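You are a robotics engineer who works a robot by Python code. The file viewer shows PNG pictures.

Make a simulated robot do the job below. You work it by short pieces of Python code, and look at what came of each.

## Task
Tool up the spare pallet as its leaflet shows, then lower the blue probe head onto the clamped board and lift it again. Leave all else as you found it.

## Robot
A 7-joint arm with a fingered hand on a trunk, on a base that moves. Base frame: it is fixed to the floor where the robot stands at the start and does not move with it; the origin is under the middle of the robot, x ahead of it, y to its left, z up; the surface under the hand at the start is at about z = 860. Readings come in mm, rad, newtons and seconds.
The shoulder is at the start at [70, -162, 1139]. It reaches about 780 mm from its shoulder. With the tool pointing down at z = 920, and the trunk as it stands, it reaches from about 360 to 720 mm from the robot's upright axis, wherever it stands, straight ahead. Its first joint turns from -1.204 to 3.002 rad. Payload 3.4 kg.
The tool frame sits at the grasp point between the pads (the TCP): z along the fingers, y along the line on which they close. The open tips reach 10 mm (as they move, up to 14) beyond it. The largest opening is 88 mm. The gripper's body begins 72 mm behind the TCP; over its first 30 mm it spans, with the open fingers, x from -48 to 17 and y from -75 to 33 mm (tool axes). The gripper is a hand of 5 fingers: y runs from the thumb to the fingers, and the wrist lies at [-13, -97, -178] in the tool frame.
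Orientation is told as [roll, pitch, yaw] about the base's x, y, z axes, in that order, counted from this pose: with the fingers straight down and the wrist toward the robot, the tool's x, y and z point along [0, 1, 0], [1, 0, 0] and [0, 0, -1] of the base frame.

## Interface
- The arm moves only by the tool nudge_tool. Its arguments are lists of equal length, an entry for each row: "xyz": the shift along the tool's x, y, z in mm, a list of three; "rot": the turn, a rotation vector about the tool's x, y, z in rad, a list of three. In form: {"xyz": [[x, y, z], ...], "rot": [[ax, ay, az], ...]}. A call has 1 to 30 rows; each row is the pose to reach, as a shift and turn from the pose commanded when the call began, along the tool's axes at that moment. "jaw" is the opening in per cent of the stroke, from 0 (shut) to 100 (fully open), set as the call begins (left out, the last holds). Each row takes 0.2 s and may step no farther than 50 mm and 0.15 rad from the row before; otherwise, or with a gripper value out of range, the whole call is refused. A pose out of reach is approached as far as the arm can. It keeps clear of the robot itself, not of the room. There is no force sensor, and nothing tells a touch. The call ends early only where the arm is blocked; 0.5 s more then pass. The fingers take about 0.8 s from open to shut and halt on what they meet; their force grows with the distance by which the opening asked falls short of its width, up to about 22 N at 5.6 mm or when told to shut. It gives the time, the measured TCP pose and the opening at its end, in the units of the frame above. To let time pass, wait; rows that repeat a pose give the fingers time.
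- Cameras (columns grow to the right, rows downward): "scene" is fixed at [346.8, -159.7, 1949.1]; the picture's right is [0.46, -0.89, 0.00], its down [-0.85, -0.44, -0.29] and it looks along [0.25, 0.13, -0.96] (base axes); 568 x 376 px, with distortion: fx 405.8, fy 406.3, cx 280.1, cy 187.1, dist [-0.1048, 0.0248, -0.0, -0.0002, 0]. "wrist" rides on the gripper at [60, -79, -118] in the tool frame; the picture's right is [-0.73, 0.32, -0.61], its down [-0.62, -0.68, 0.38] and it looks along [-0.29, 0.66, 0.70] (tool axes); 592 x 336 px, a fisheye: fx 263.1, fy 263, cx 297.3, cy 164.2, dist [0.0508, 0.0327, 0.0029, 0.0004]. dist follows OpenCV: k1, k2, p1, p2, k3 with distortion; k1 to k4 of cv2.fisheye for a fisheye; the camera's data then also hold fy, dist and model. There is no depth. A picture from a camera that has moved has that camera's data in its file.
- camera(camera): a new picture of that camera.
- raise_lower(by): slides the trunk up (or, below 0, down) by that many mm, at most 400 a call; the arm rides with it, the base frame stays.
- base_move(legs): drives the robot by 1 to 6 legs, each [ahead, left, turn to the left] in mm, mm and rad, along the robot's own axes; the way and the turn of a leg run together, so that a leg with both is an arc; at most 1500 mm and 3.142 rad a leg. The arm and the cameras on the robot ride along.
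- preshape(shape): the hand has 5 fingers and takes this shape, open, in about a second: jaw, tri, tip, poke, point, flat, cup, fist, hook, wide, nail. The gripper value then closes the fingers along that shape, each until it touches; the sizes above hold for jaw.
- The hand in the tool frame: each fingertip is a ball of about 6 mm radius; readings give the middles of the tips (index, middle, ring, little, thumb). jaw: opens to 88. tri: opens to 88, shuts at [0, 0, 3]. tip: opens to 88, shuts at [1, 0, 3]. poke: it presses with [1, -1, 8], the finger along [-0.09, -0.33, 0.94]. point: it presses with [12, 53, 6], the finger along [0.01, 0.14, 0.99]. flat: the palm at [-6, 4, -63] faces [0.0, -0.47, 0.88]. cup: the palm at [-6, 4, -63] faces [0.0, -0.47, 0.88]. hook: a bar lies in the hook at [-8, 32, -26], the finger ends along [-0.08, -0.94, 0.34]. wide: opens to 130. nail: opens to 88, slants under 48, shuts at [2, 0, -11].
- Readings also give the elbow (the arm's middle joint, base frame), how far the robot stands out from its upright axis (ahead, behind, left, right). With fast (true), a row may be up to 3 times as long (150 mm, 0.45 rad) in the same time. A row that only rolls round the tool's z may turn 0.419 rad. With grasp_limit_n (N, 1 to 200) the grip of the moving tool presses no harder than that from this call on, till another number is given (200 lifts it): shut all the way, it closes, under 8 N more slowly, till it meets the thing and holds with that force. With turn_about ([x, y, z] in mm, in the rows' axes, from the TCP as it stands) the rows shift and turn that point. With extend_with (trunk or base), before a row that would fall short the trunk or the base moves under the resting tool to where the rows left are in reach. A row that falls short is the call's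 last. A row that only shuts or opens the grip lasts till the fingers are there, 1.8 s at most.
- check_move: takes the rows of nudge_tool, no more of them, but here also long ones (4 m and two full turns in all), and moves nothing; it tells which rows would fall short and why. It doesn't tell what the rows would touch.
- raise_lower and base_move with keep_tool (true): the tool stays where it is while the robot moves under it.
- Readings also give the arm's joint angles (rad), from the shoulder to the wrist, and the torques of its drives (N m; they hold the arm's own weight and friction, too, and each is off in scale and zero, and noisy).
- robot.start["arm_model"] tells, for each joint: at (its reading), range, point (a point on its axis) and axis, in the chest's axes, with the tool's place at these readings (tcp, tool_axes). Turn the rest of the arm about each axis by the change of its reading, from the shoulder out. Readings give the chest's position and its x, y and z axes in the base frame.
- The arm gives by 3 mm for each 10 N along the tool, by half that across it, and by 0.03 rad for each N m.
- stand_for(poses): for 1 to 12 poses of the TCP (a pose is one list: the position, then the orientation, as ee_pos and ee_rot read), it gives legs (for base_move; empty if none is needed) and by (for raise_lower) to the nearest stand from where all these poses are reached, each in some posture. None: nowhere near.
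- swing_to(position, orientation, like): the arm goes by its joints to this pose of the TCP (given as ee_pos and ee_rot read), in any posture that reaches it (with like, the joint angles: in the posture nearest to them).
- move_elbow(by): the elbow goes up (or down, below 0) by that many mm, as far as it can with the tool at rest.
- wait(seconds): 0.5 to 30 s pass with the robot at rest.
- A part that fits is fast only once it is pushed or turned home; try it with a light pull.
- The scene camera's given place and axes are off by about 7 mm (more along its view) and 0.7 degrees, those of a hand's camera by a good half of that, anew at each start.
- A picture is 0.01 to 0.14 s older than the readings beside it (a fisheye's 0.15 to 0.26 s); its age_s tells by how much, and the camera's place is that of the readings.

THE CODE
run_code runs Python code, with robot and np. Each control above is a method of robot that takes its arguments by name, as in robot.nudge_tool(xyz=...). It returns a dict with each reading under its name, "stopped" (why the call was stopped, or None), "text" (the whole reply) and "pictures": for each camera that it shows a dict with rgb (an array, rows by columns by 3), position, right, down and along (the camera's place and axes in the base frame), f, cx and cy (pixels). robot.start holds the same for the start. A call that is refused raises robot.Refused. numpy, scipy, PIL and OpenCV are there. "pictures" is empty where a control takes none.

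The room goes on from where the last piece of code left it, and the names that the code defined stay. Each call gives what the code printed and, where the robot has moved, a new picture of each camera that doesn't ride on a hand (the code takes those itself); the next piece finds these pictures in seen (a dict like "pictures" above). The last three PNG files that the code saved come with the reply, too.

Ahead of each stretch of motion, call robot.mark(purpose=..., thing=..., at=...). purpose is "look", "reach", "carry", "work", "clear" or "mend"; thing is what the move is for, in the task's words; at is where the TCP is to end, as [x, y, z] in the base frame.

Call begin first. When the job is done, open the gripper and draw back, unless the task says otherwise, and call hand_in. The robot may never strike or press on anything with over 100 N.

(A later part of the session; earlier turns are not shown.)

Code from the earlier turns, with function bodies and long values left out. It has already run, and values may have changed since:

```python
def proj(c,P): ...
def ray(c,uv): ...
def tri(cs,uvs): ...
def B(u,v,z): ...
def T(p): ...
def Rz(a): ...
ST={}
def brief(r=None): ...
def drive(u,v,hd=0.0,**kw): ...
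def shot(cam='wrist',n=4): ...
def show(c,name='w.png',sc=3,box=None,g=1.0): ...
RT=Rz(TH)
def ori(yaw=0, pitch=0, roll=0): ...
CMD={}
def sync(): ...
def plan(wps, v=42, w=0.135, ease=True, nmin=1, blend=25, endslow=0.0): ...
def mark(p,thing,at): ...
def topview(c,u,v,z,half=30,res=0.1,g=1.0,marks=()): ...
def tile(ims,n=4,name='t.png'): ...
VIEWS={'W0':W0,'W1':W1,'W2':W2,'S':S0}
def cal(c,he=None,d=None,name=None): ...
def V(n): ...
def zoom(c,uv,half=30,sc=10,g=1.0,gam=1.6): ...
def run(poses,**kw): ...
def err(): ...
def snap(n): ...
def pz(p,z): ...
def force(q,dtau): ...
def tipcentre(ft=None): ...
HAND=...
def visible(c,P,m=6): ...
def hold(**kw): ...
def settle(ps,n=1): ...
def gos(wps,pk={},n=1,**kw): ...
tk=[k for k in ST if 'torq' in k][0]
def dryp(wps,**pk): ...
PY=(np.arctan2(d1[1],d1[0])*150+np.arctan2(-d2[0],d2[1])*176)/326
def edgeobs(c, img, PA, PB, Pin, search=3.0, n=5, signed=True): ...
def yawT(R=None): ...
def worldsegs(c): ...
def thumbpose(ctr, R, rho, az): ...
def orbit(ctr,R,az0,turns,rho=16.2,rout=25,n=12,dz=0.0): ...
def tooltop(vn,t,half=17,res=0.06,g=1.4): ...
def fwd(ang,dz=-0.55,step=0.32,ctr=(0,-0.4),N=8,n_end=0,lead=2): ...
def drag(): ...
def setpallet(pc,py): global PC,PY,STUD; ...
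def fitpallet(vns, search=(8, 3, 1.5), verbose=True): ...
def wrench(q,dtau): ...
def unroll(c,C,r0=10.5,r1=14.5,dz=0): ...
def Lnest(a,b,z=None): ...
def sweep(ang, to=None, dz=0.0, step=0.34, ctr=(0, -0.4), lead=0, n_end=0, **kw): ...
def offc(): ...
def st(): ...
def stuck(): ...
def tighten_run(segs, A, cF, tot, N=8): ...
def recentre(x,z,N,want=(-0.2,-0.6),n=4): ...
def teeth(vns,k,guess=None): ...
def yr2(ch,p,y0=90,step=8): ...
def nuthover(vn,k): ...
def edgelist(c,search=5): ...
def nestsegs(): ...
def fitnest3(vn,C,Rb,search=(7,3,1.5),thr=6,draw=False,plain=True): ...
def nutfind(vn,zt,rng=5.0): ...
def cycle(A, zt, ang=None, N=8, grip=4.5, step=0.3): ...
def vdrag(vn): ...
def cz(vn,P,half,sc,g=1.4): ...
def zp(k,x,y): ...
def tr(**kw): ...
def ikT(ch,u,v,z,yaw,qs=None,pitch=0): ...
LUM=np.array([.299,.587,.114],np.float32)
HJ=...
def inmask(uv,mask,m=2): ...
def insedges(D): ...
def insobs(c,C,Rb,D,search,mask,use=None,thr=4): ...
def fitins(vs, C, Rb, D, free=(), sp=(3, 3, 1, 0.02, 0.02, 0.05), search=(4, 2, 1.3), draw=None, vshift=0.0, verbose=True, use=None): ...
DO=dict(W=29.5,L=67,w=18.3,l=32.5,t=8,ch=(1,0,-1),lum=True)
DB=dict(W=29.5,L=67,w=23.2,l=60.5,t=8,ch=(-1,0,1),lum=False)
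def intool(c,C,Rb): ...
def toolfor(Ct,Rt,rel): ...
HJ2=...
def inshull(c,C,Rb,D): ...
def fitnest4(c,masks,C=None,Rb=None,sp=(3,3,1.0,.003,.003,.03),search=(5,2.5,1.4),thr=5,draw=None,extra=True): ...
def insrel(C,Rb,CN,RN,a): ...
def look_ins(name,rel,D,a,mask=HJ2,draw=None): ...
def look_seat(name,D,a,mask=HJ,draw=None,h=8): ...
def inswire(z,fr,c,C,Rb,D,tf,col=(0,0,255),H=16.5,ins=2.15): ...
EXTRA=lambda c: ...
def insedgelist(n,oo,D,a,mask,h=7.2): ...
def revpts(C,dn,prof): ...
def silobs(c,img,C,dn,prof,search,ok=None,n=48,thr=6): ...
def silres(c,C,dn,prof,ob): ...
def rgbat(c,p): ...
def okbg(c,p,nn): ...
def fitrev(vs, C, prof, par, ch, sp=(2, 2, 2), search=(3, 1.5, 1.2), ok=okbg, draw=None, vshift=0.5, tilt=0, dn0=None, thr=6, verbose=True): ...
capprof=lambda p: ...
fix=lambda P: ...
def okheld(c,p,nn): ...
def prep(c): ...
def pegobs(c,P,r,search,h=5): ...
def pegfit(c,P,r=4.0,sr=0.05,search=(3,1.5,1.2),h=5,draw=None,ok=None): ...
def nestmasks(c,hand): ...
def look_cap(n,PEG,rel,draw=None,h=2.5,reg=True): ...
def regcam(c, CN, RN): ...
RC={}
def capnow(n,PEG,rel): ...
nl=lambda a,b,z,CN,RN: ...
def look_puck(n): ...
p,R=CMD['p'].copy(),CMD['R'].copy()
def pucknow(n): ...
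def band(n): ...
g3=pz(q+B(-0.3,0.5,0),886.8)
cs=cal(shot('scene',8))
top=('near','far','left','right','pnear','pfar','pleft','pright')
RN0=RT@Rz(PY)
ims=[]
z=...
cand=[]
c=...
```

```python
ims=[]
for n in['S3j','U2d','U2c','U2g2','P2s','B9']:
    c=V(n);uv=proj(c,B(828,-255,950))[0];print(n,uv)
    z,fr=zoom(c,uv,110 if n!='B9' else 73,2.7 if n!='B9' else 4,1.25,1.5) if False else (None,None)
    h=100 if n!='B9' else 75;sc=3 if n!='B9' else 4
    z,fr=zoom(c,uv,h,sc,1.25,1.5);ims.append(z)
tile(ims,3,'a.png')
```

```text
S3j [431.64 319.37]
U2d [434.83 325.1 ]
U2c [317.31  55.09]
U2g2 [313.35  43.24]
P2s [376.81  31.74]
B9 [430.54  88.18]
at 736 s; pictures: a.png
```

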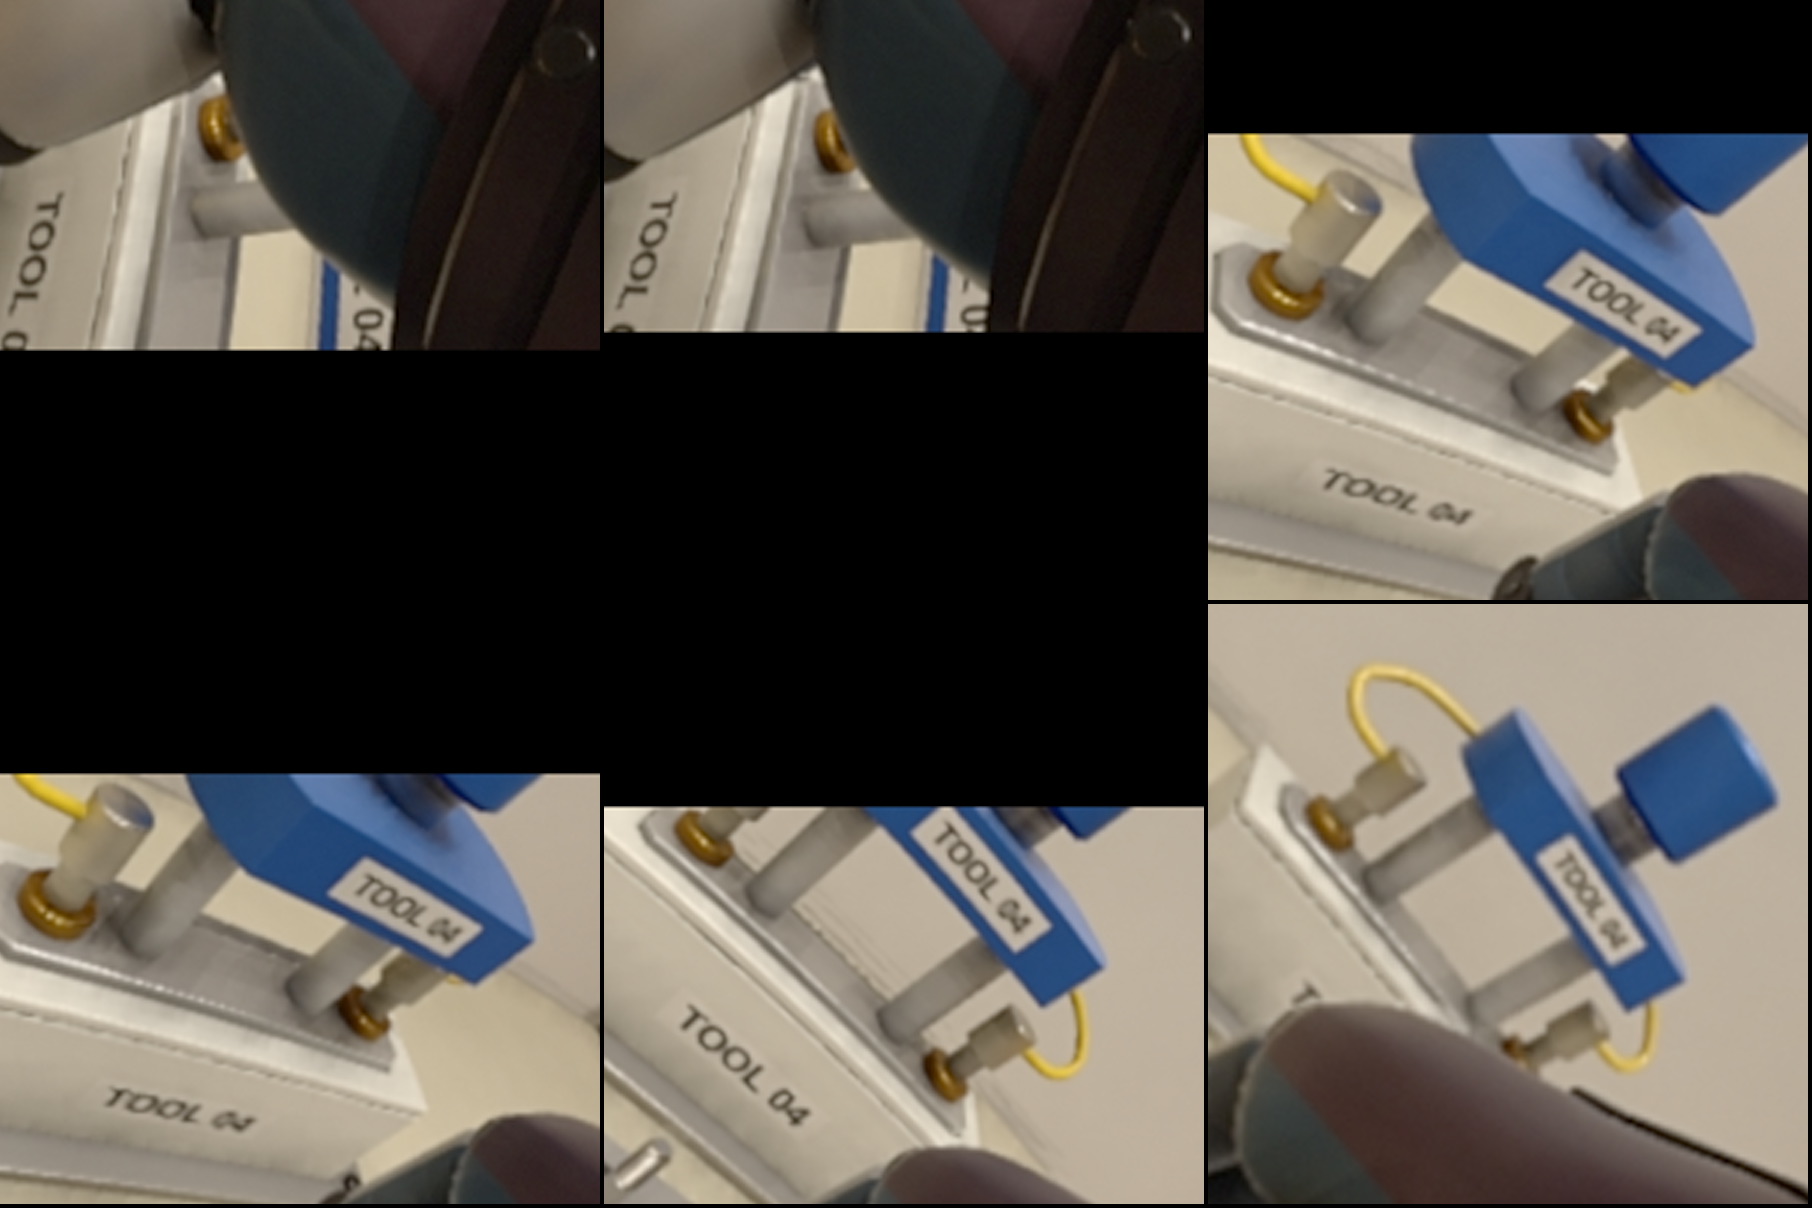

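```python
VIEWS['Sq']=shot('scene',8)
def tr(name,**o):
    P,e=tri([V(k) for k in o],[np.array(v,float) for v in o.values()]);print(name,T(P).round(1),np.round(e,1));return P
FL_=tr('feelerL top',U2c=(264.7,20),B9=(407.25,53.25),Sq=(303.7,103),U2a=(26.3,116.3))
FR_=tr('feelerR top',P2s=(415.7,72.7),Sq=(341.8,110.6))
BL_=tr('bushL',U2c=(244,48.3),P2s=(310.7,10),B9=(387,67.75),Sq=(303.3,110),U2a=(43,161))
BR_=tr('bushR',U2c=(344.3,92.7),P2s=(391.3,88),Sq=(340,116.7))
tr('body NR top',U2c=(398.7,70),P2s=(443,53),B9=(475.5,107))
tr('body NR bot',U2c=(379.7,84),P2s=(424.3,65.7),B9=(461.5,114.5))
tr('body NL top',U2c=(325.3,20),U2a=(142,60))
KT=tr('knob',B9=(491,50),Sq=(325.9,93))
print(np.linalg.norm(BL_-BR_),T((BL_+BR_)/2))
dr=[]
knobprof=lambda p:[(p['R']-1.2,0),(p['R'],1.2),(p['R'],p['H']-1.2),(p['R']-1.2,p['H'])]
def okk(c,p,nn):
    o=rgbat(c,p+nn*3);return o[0]>o[2] and o.mean()>60
KT,d,KN=fitrev([V(n) for n in['I7','I3','J9','K0','B9','J8','B3']],KT,knobprof,dict(R=(17,2),H=(32,4)),(-1,0,1),sp=(3,3,3),search=(4,2,1.3),ok=okk,draw=dr)
tile(dr,4)
```

```text
feelerL top [ 832.1 -204.7  953.5] [3.8 0.9 0.6 3.8]
feelerR top [ 836.3 -310.4  950.2] [0.1 0. ]
bushL [ 829.7 -204.6  924. ] [6.4 1.8 1.1 0.8 5.4]
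bushR [ 830.3 -309.2  925.1] [2.1 2.9 0.4]
body NR top [ 803.  -293.1  985.8] [2.7 1.9 0.6]
body NR bot [ 802.6 -293.   968. ] [2.6 1.2 1. ]
body NL top [ 803.6 -219.6  986.4] [3.4 7.7]
knob [ 832.1 -256.6 1031.8] [0.6 0.2]
104.66195237042362 [ 830.02 -256.89  924.57]
top [ 830.63 -255.56 1032.55] axis [ 0.  0. -1.] {'R': 15.88, 'H': 34.38} [(42, 0.1), (42, 0.12), (42, 0.1), (40, 0.13), (42, 0.11), (42, 0.11), (42, 0.09)]
at 736 s; pictures: t.png
```

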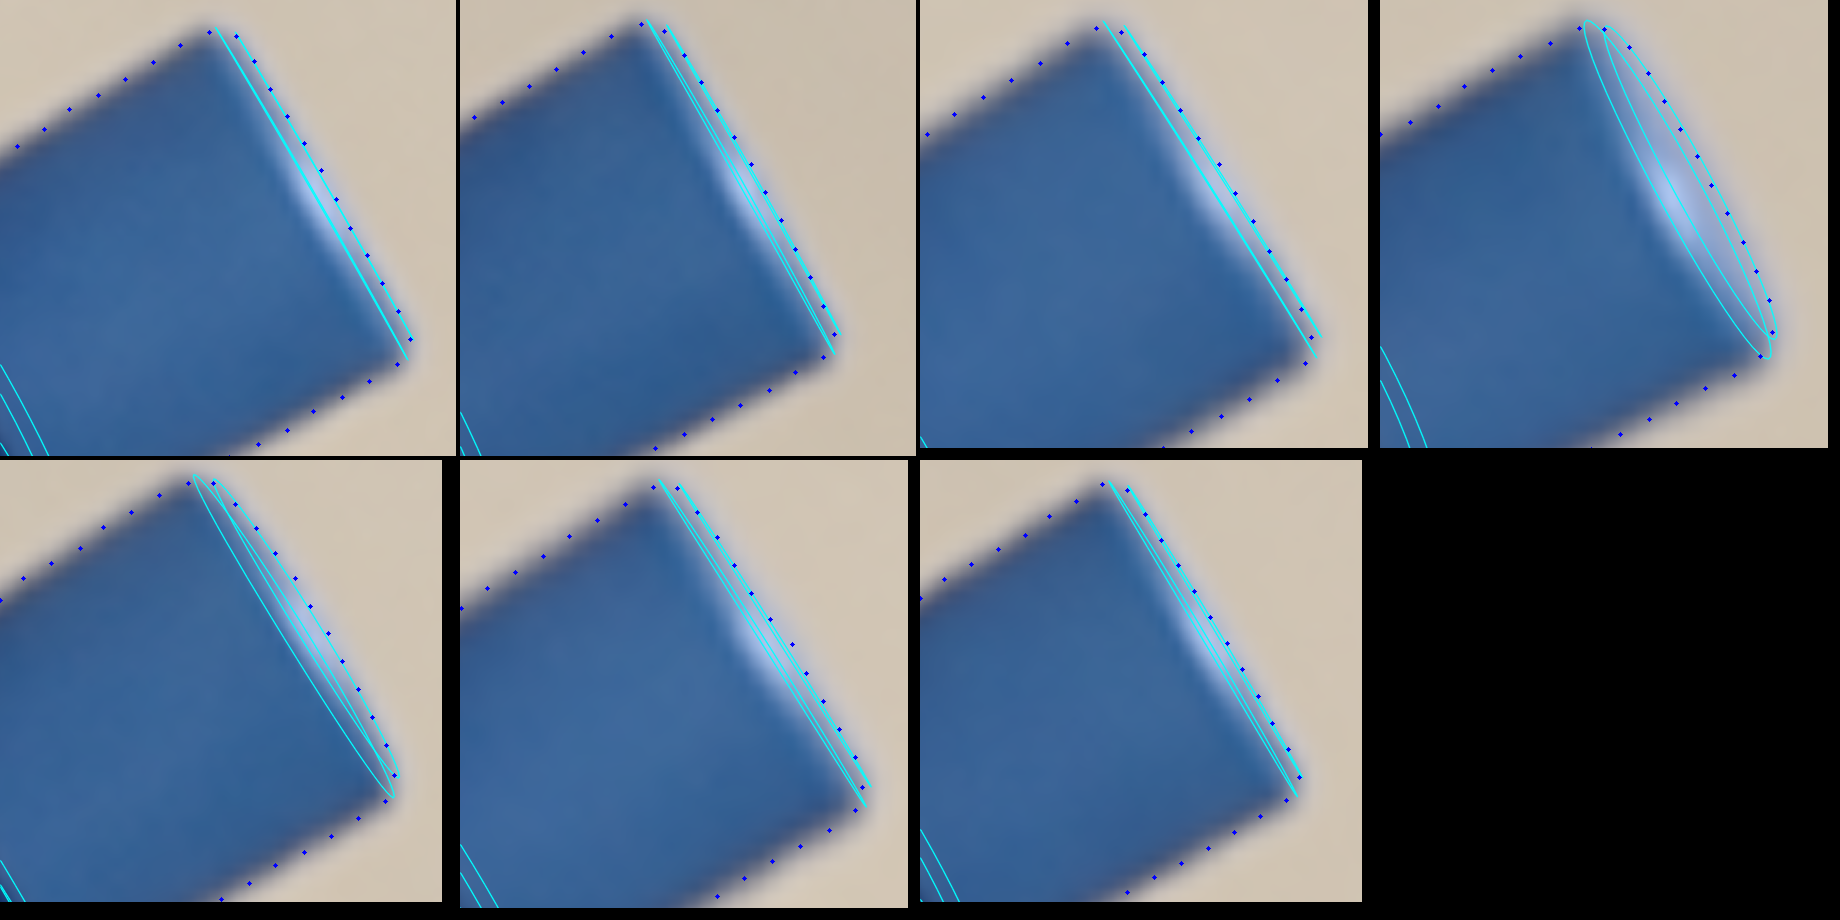

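```python
for ch in [(150,70,1240),(165,40,1240),(180,60,1240),(180,20,1240)]:
    print(ch)
    for t in [(830.6,-255.6,1019,0),(830.6,-255.6,1090,0),(830.6,-255.6,1019,-20),(830.6,-255.6,1090,-20),(592,-181,1030,2),(592,-181,1090,2),(592,-181,1030,-18),(592,-181,1090,-18),(592,-181,1030,72),(592,-181,1070,72),(592,-181,1030,92)]:
        q_,ok,m=ikT(ch,*t);print('   ',t,ok,q_.round(2),round(m,2))
```

```text
(150, 70, 1240)
    (830.6, -255.6, 1019, 0) True [ 1.5   0.71 -1.6   0.82  1.49 -0.84  0.15] 0.58
    (830.6, -255.6, 1090, 0) True [ 1.63  0.71 -1.58  0.83  1.5  -0.98  0.14] 0.43
    (830.6, -255.6, 1019, -20) True [ 1.52  0.69 -1.66  0.91  1.2  -0.93  0.73] 0.48
    (830.6, -255.6, 1090, -20) True [ 1.65  0.69 -1.64  0.92  1.25 -1.06  0.67] 0.35
    (592, -181, 1030, 2) True [ 1.52  1.35 -1.64  2.26  0.94 -1.1   1.04] 0.25
    (592, -181, 1090, 2) True [ 1.7   1.35 -1.6   2.26  1.14 -1.22  0.96] 0.19
    (592, -181, 1030, -18) True [ 1.59  1.25 -1.72  2.3   0.84 -1.36  1.47] 0.05
    (592, -181, 1090, -18) True [ 2.04  1.23 -2.01  2.3   1.05 -1.36  1.45] 0.05
    (592, -181, 1030, 72) True [ 1.48  1.29 -1.57  1.79  2.02 -1.04 -0.9 ] 0.37
    (592, -181, 1070, 72) True [ 1.57  1.29 -1.55  1.8   2.05 -1.13 -0.85] 0.28
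    (592, -181, 1030, 92) True [ 1.49  1.18 -1.58  1.64  2.15 -1.26 -1.28] 0.15
(165, 40, 1240)
    (830.6, -255.6, 1019, 0) True [ 1.51  0.76 -1.63  1.05  1.36 -0.85  0.38] 0.56
    (830.6, -255.6, 1090, 0) True [ 1.64  0.77 -1.6   1.06  1.4  -0.99  0.35] 0.42
    (830.6, -255.6, 1019, -20) True [ 1.53  0.73 -1.67  1.11  1.1  -1.    0.91] 0.42
    (830.6, -255.6, 1090, -20) True [ 1.67  0.73 -1.66  1.12  1.18 -1.12  0.84] 0.3
    (592, -181, 1030, 2) True [ 1.52  1.3  -1.65  2.36  0.88 -1.18  1.17] 0.16
    (592, -181, 1090, 2) True [ 1.71  1.3  -1.61  2.36  1.1  -1.29  1.1 ] 0.13
    (592, -181, 1030, -18) True [ 1.85  1.15 -2.05  2.39  0.83 -1.36  1.68] 0.05
    (592, -181, 1090, -18) True [ 2.17  1.13 -2.15  2.39  1.06 -1.36  1.62] 0.05
    (592, -181, 1030, 72) True [ 1.48  1.29 -1.58  1.92  1.95 -0.99 -0.77] 0.43
    (592, -181, 1070, 72) True [ 1.58  1.29 -1.55  1.93  1.99 -1.08 -0.72] 0.34
    (592, -181, 1030, 92) True [ 1.48  1.19 -1.56  1.77  2.11 -1.19 -1.16] 0.22
(180, 60, 1240)
    (830.6, -255.6, 1019, 0) True [ 1.51  0.84 -1.63  1.12  1.36 -0.84  0.37] 0.57
    (830.6, -255.6, 1090, 0) True [ 1.64  0.85 -1.6   1.12  1.41 -0.99  0.33] 0.42
    (830.6, -255.6, 1019, -20) True [ 1.53  0.8  -1.67  1.18  1.1  -0.99  0.91] 0.42
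    (830.6, -255.6, 1090, -20) True [ 1.67  0.81 -1.65  1.19  1.18 -1.12  0.83] 0.29
    (592, -181, 1030, 2) True [ 1.51  1.4  -1.65  2.39  0.89 -1.15  1.11] 0.12
    (592, -181, 1090, 2) True [ 1.7   1.4  -1.59  2.39  1.12 -1.27  1.03] 0.12
    (592, -181, 1030, -18) True [ 1.83  1.26 -2.01  2.43  0.82 -1.36  1.61] 0.05
    (592, -181, 1090, -18) True [ 2.24  1.23 -2.21  2.43  1.06 -1.36  1.56] 0.05
    (592, -181, 1030, 72) True [ 1.48  1.36 -1.58  1.94  1.98 -1.   -0.83] 0.41
    (592, -181, 1070, 72) True [ 1.58  1.36 -1.55  1.95  2.02 -1.1  -0.77] 0.31
    (592, -181, 1030, 92) True [ 1.48  1.26 -1.57  1.8   2.12 -1.21 -1.2 ] 0.2
(180, 20, 1240)
    (830.6, -255.6, 1019, 0) True [ 1.52  0.8  -1.64  1.2   1.27 -0.87  0.53] 0.54
    (830.6, -255.6, 1090, 0) True [ 1.65  0.81 -1.61  1.21  1.33 -1.02  0.48] 0.4
    (830.6, -255.6, 1019, -20) True [ 1.54  0.76 -1.68  1.25  1.05 -1.05  1.02] 0.37
    (830.6, -255.6, 1090, -20) True [ 1.69  0.76 -1.68  1.26  1.15 -1.16  0.95] 0.26
    (592, -181, 1030, 2) True [ 1.53  1.26 -1.67  2.43  0.84 -1.25  1.27] 0.08
    (592, -181, 1090, 2) True [ 1.72  1.27 -1.61  2.44  1.08 -1.34  1.2 ] 0.07
    (592, -181, 1030, -18) True [ 1.98  1.05 -2.21  2.45  0.83 -1.36  1.85] 0.05
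    (592, -181, 1090, -18) True [ 2.24  1.05 -2.23  2.46  1.07 -1.36  1.76] 0.05
    (592, -181, 1030, 72) True [ 1.49  1.29 -1.59  2.02  1.89 -0.95 -0.66] 0.47
    (592, -181, 1070, 72) True [ 1.58  1.3  -1.56  2.03  1.94 -1.04 -0.62] 0.37
    (592, -181, 1030, 92) True [ 1.48  1.2  -1.57  1.87  2.07 -1.14 -1.07] 0.27
at 736 s; pictures: none, as the robot has not moved
```

```python
mark('reach','blue probe head',pz(KT,1019.5))
r=drive(150,72);sync()
Rg=ori(0);hv=pz(KT,1052)+B(2,1,0)
wp=[(B(680,-285,1050),ori(-3)),(B(790,-260,1064),Rg),(hv,Rg)];print(dryp(wp)[:80])
gos(wp,pk=dict(v=40,endslow=1.5),n=2,jaw=60)
c=snap('Q1');show(c,'a.png',3);brief();print(err())
```

```text
every row is in reach
fingertips at the last pose, as now bent (base frame): [[8
t 741.5 T [ 832.33 -256.67 1052.4 ] rpyT [-0.06  0.23  0.01] w 52.1 stop None q [ 1.38  0.66 -1.07  0.79  1.14 -1.09  0.07] chest [ 148.44   68.72 1236.9 ]
(array([-0.3 , -2.11,  0.4 ]), array([-0.06,  0.23,  0.01]))
at 742 s; pictures: scene, a.png
```

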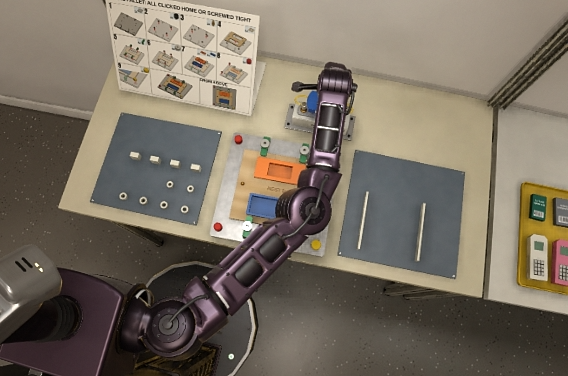

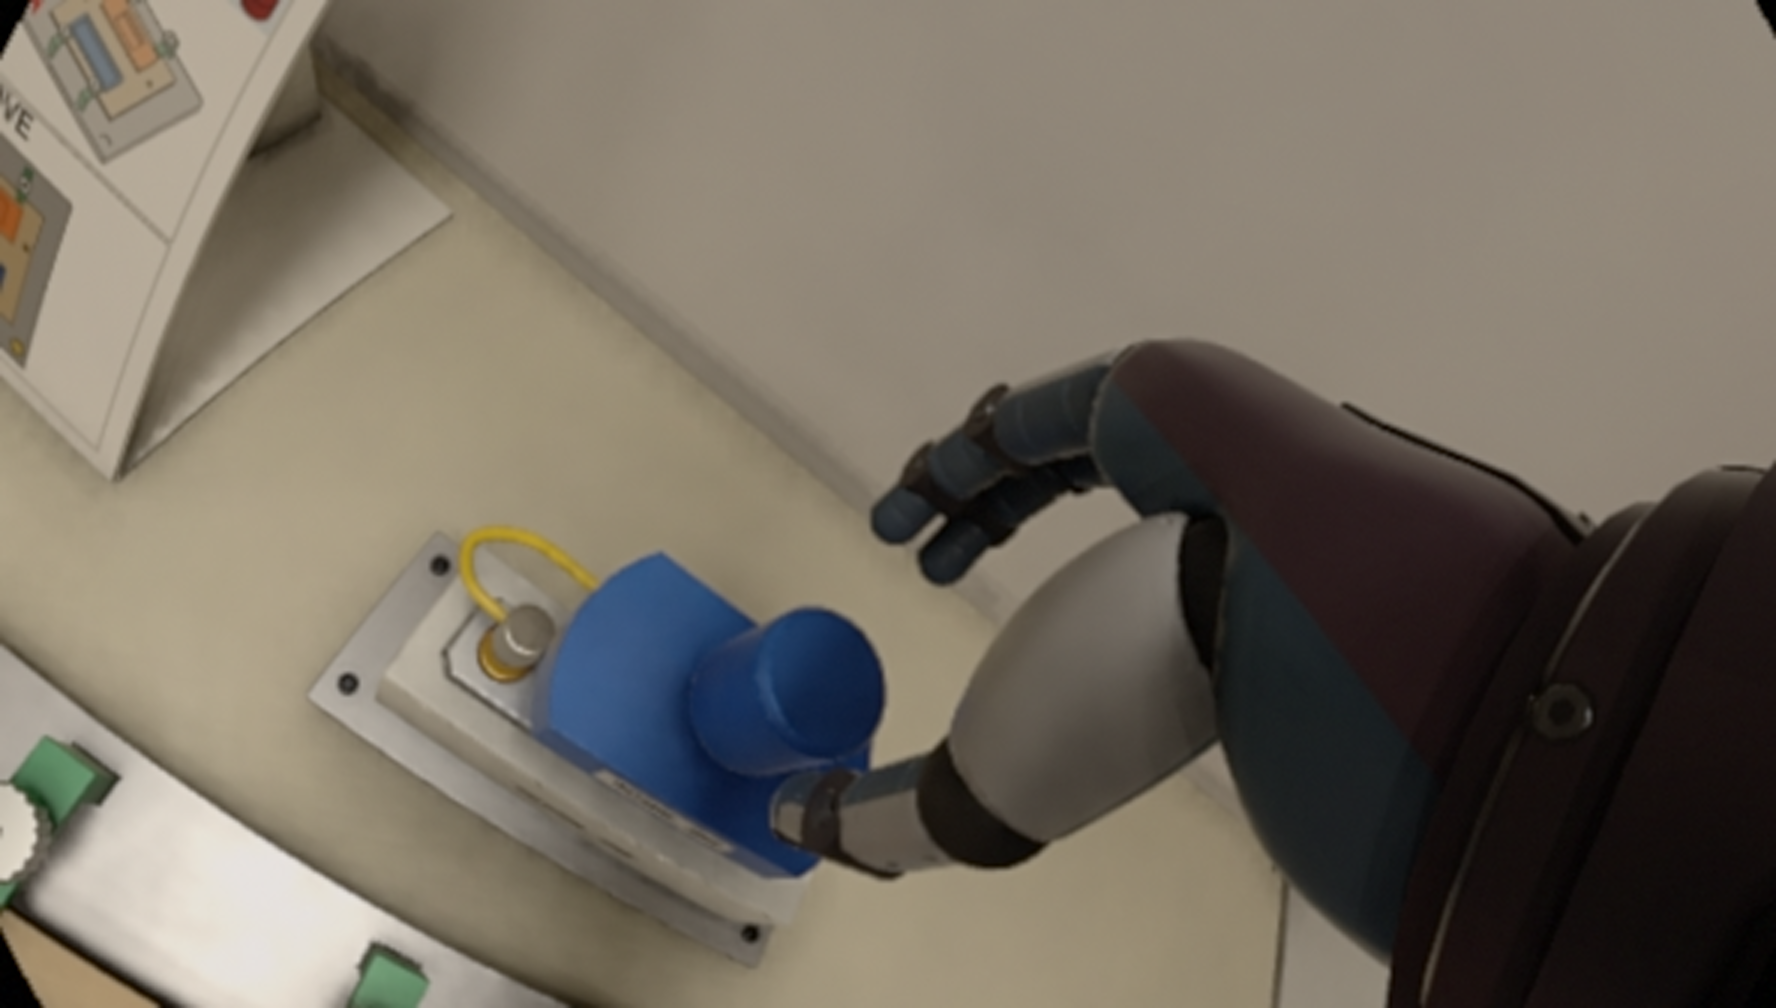

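```python
dr=[]
KT,d,KN=fitrev([V(n) for n in['Q1','I7','J9','B9']],KT,knobprof,dict(R=(16,1),H=(34,2)),(-1,0,1),sp=(3,3,3),search=(4,2,1.3),ok=okk,draw=dr,vshift=0.4)
c=V('Q1')
a=topview(c,830,-235,986,75,0.2,1.2);b=topview(c,830,-235,920,75,0.2,1.2)
tile([a,b],2,'a.png')
sc=V('Sq');tile([topview(sc,830,-256,952,80,0.2),topview(sc,830,-256,924,80,0.2)],2,'b.png')
```

```text
top [ 831.69 -256.38 1032.74] axis [ 0.  0. -1.] {'R': 16.0, 'H': 34.65} [(20, 0.1), (42, 0.1), (42, 0.1), (42, 0.1)]
at 742 s; pictures: a.png, b.png
```

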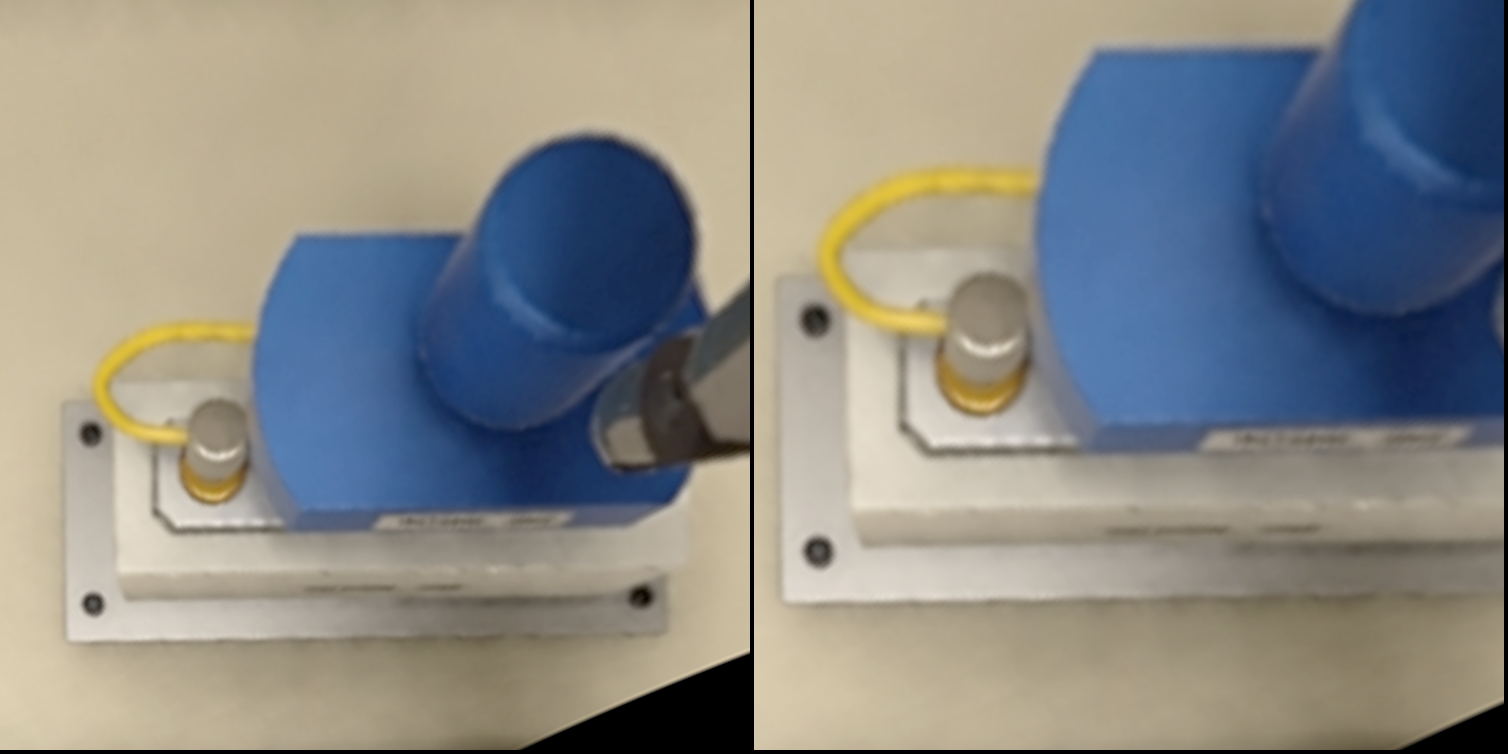

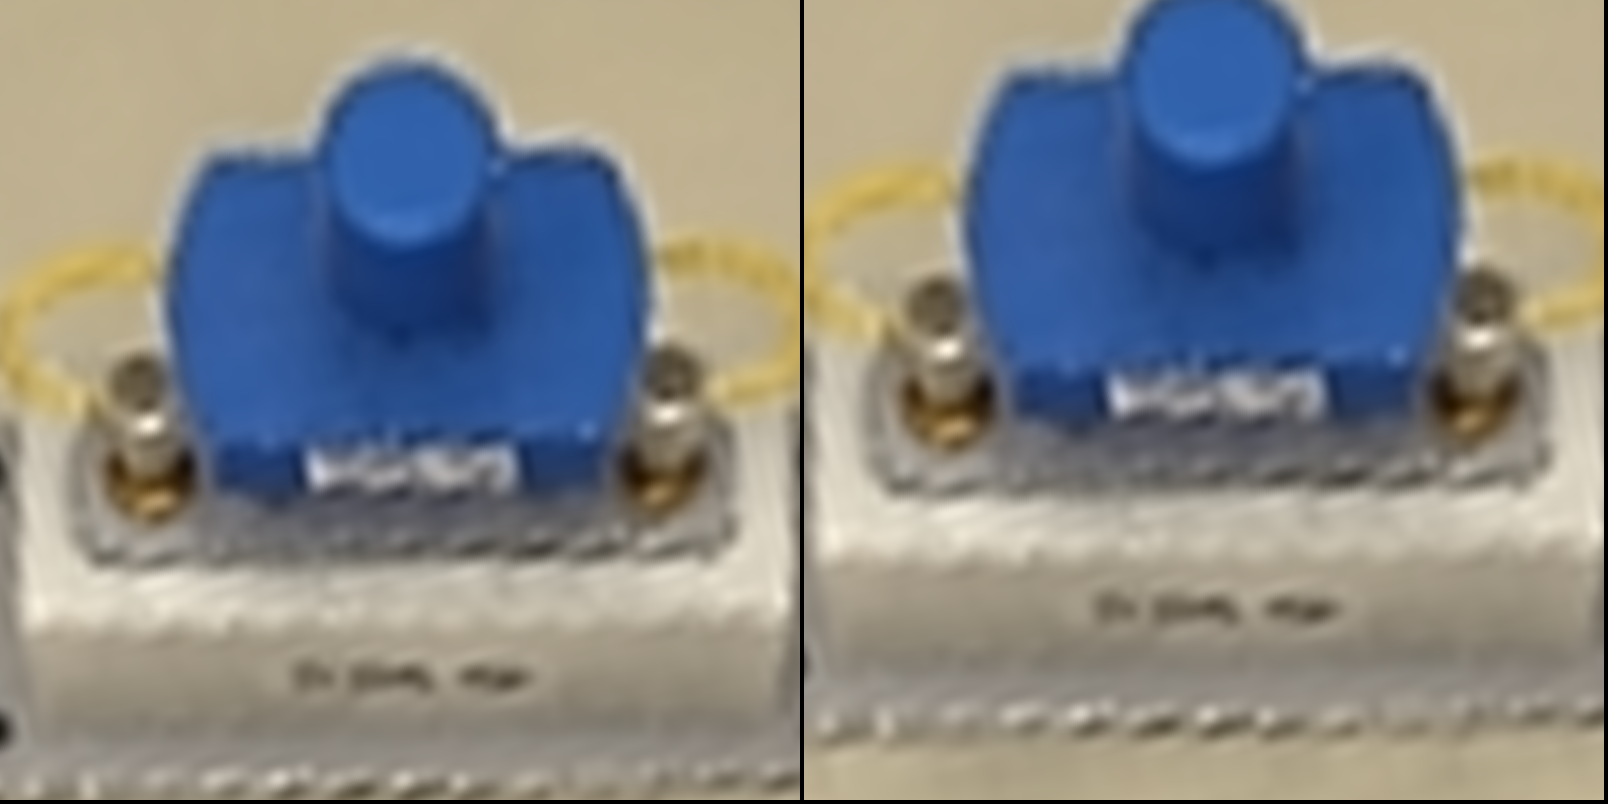

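```python
tg=B(831.7+0.4,-256.4+1.8,1019.0)
run(settle(plan([(tg,Rg)],v=12,w=0.1),1));print(T(ST['ee_pos']))
c=snap('Q2')
hold(jaw=0,grasp_limit_n=14);brief();print(tipcentre(),ST['fingertips'])
c=snap('Q3');show(c,'a.png',3);tqg=np.array(ST[tk]);PICK=(CMD['p'].copy(),CMD['R'].copy())
```

```text
[ 832.9  -255.68 1019.5 ]
t 744.3 T [ 833.13 -255.23 1019.6 ] rpyT [0.06 0.23 0.13] w 27.6 stop None q [ 1.32  0.65 -1.06  0.78  1.13 -1.03  0.07] chest [ 148.74   69.06 1236.9 ]
(array([-2.57, -1.49]), np.float64(20.905926928786656)) [[6.8, 17.2, 2.3], [-7.2, 18.9, 2.8], [-21.0, -6.2, -48.8], [-30.1, -7.3, -53.7], [-0.6, -22.3, 1.9]]
at 744 s; pictures: scene, a.png
```

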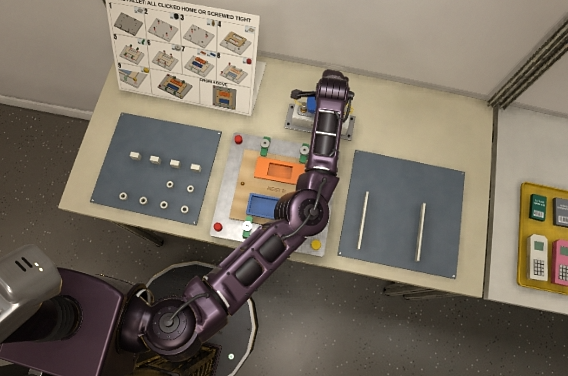

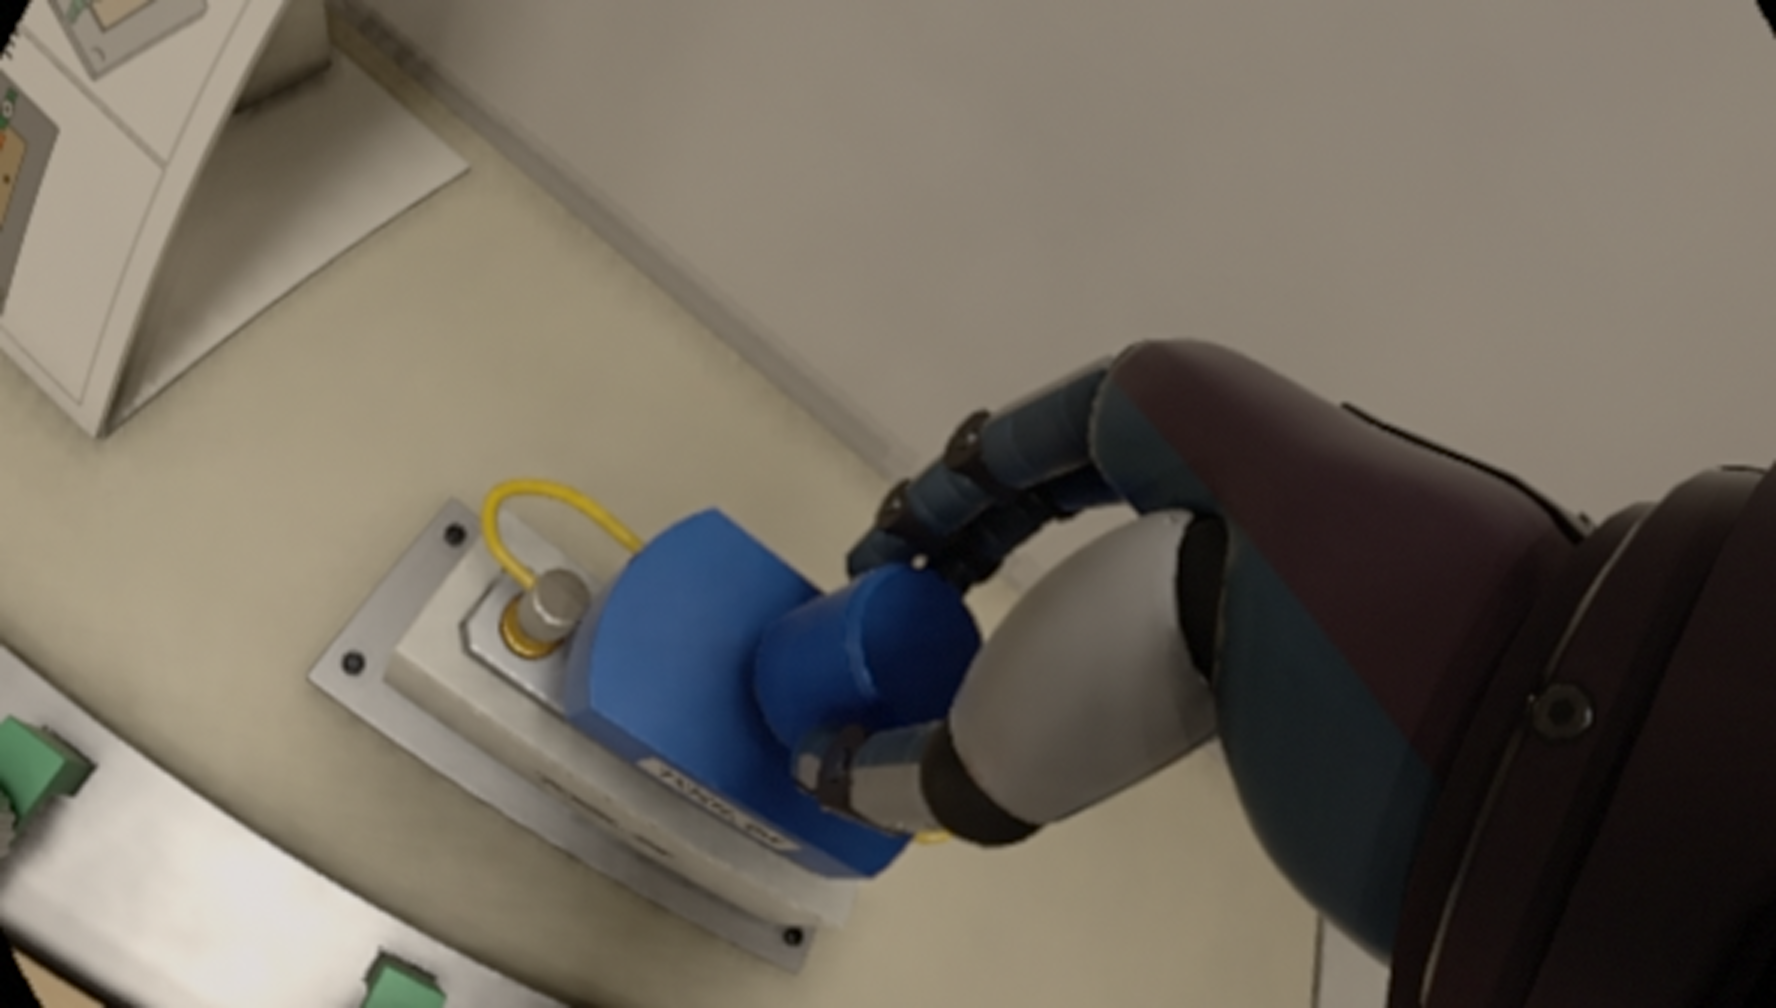

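```python
p,R=PICK
mark('carry','blue probe head',B(592,-181,1040))
run(settle(plan([(p+[0,0,22],R)],v=7,w=0.1),2))
brief();print(err(),force(ST['joint angles'],np.array(ST[tk])-tqg),tipcentre())
c=snap('Q4');show(c,'a.png',3)
sc=cal(shot('scene',8));z,fr=zoom(sc,(318,112),40,9,1.0,1.0);tile([z],1,'b.png')
```

```text
t 746.7 T [ 831.95 -255.01 1041.2 ] rpyT [0.06 0.34 0.01] w 25.7 stop None q [ 1.35  0.66 -1.05  0.81  1.13 -1.07  0.08] chest [ 147.99   70.5  1237.2 ]
(array([-0.15, -0.41,  0.2 ]), array([0.06, 0.34, 0.01])) [ 0.54 -0.95 -6.66] (array([-1.45, -0.38]), np.float64(19.93379787964527))
at 747 s; pictures: scene, a.png, b.png
```

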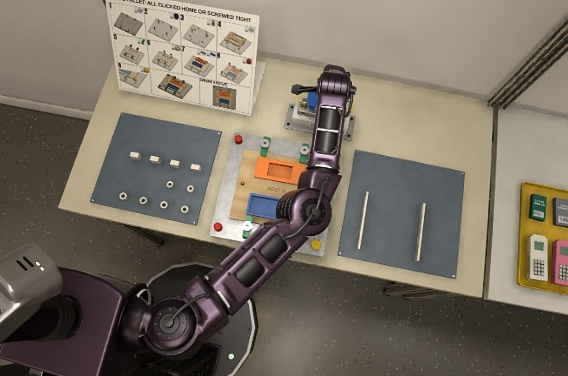

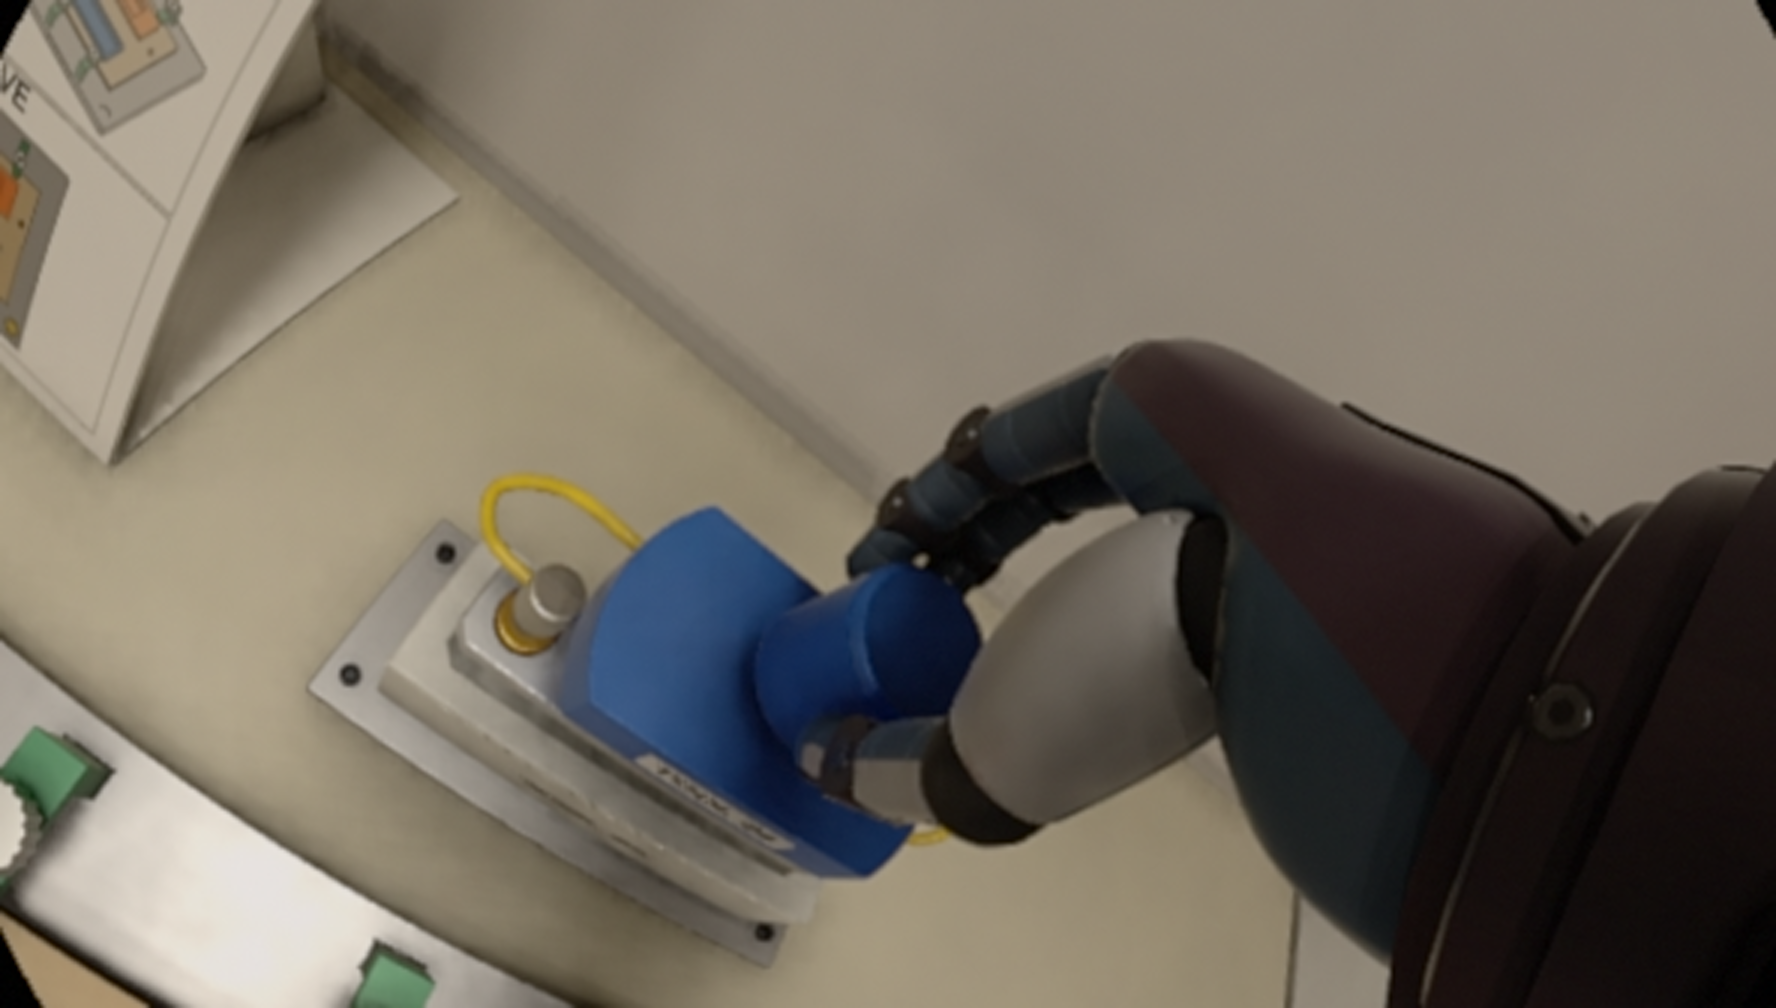

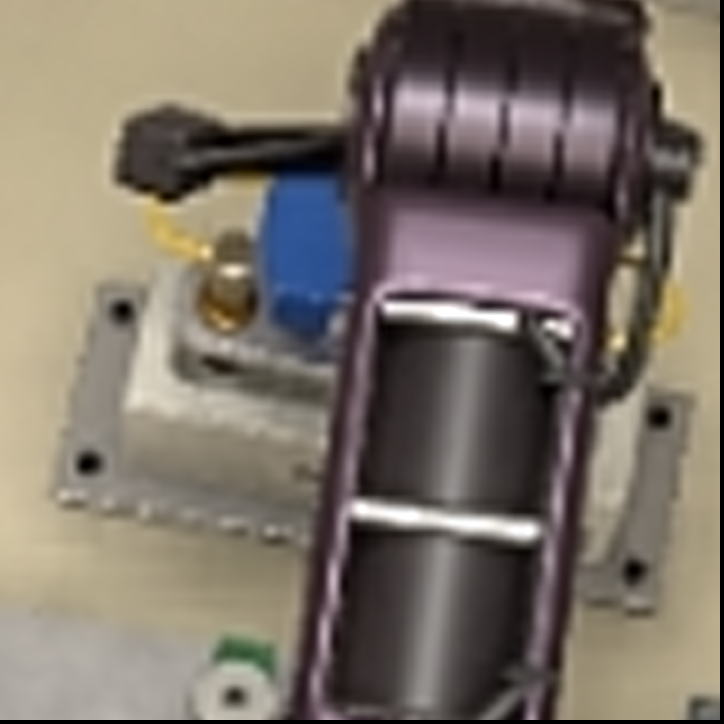

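```python
run(settle(plan([(p+[0,0,68],R)],v=14,w=0.1),2))
brief();print(err(),tipcentre())
c=snap('Q5');z,fr=zoom(c,(200,235),100,8,1.3,1.6);tile([z[:1400]],1,'a.png')
sc=cal(shot('scene',8));VIEWS['Sq5']=shot('scene',8);z,fr=zoom(sc,(312,108),30,14,1.0,1.0);tile([z],1,'b.png')
```

```text
t 748.4 T [ 831.91 -255.52 1087.8 ] rpyT [0.06 0.34 0.01] w 25.4 stop None q [ 1.43  0.66 -1.04  0.81  1.12 -1.17  0.08] chest [ 148.09   70.47 1237.2 ]
(array([-0.19, -0.92,  0.8 ]), array([0.06, 0.34, 0.01])) (array([-1.45, -0.38]), np.float64(19.93379787964527))
at 748 s; pictures: scene, a.png, b.png
```

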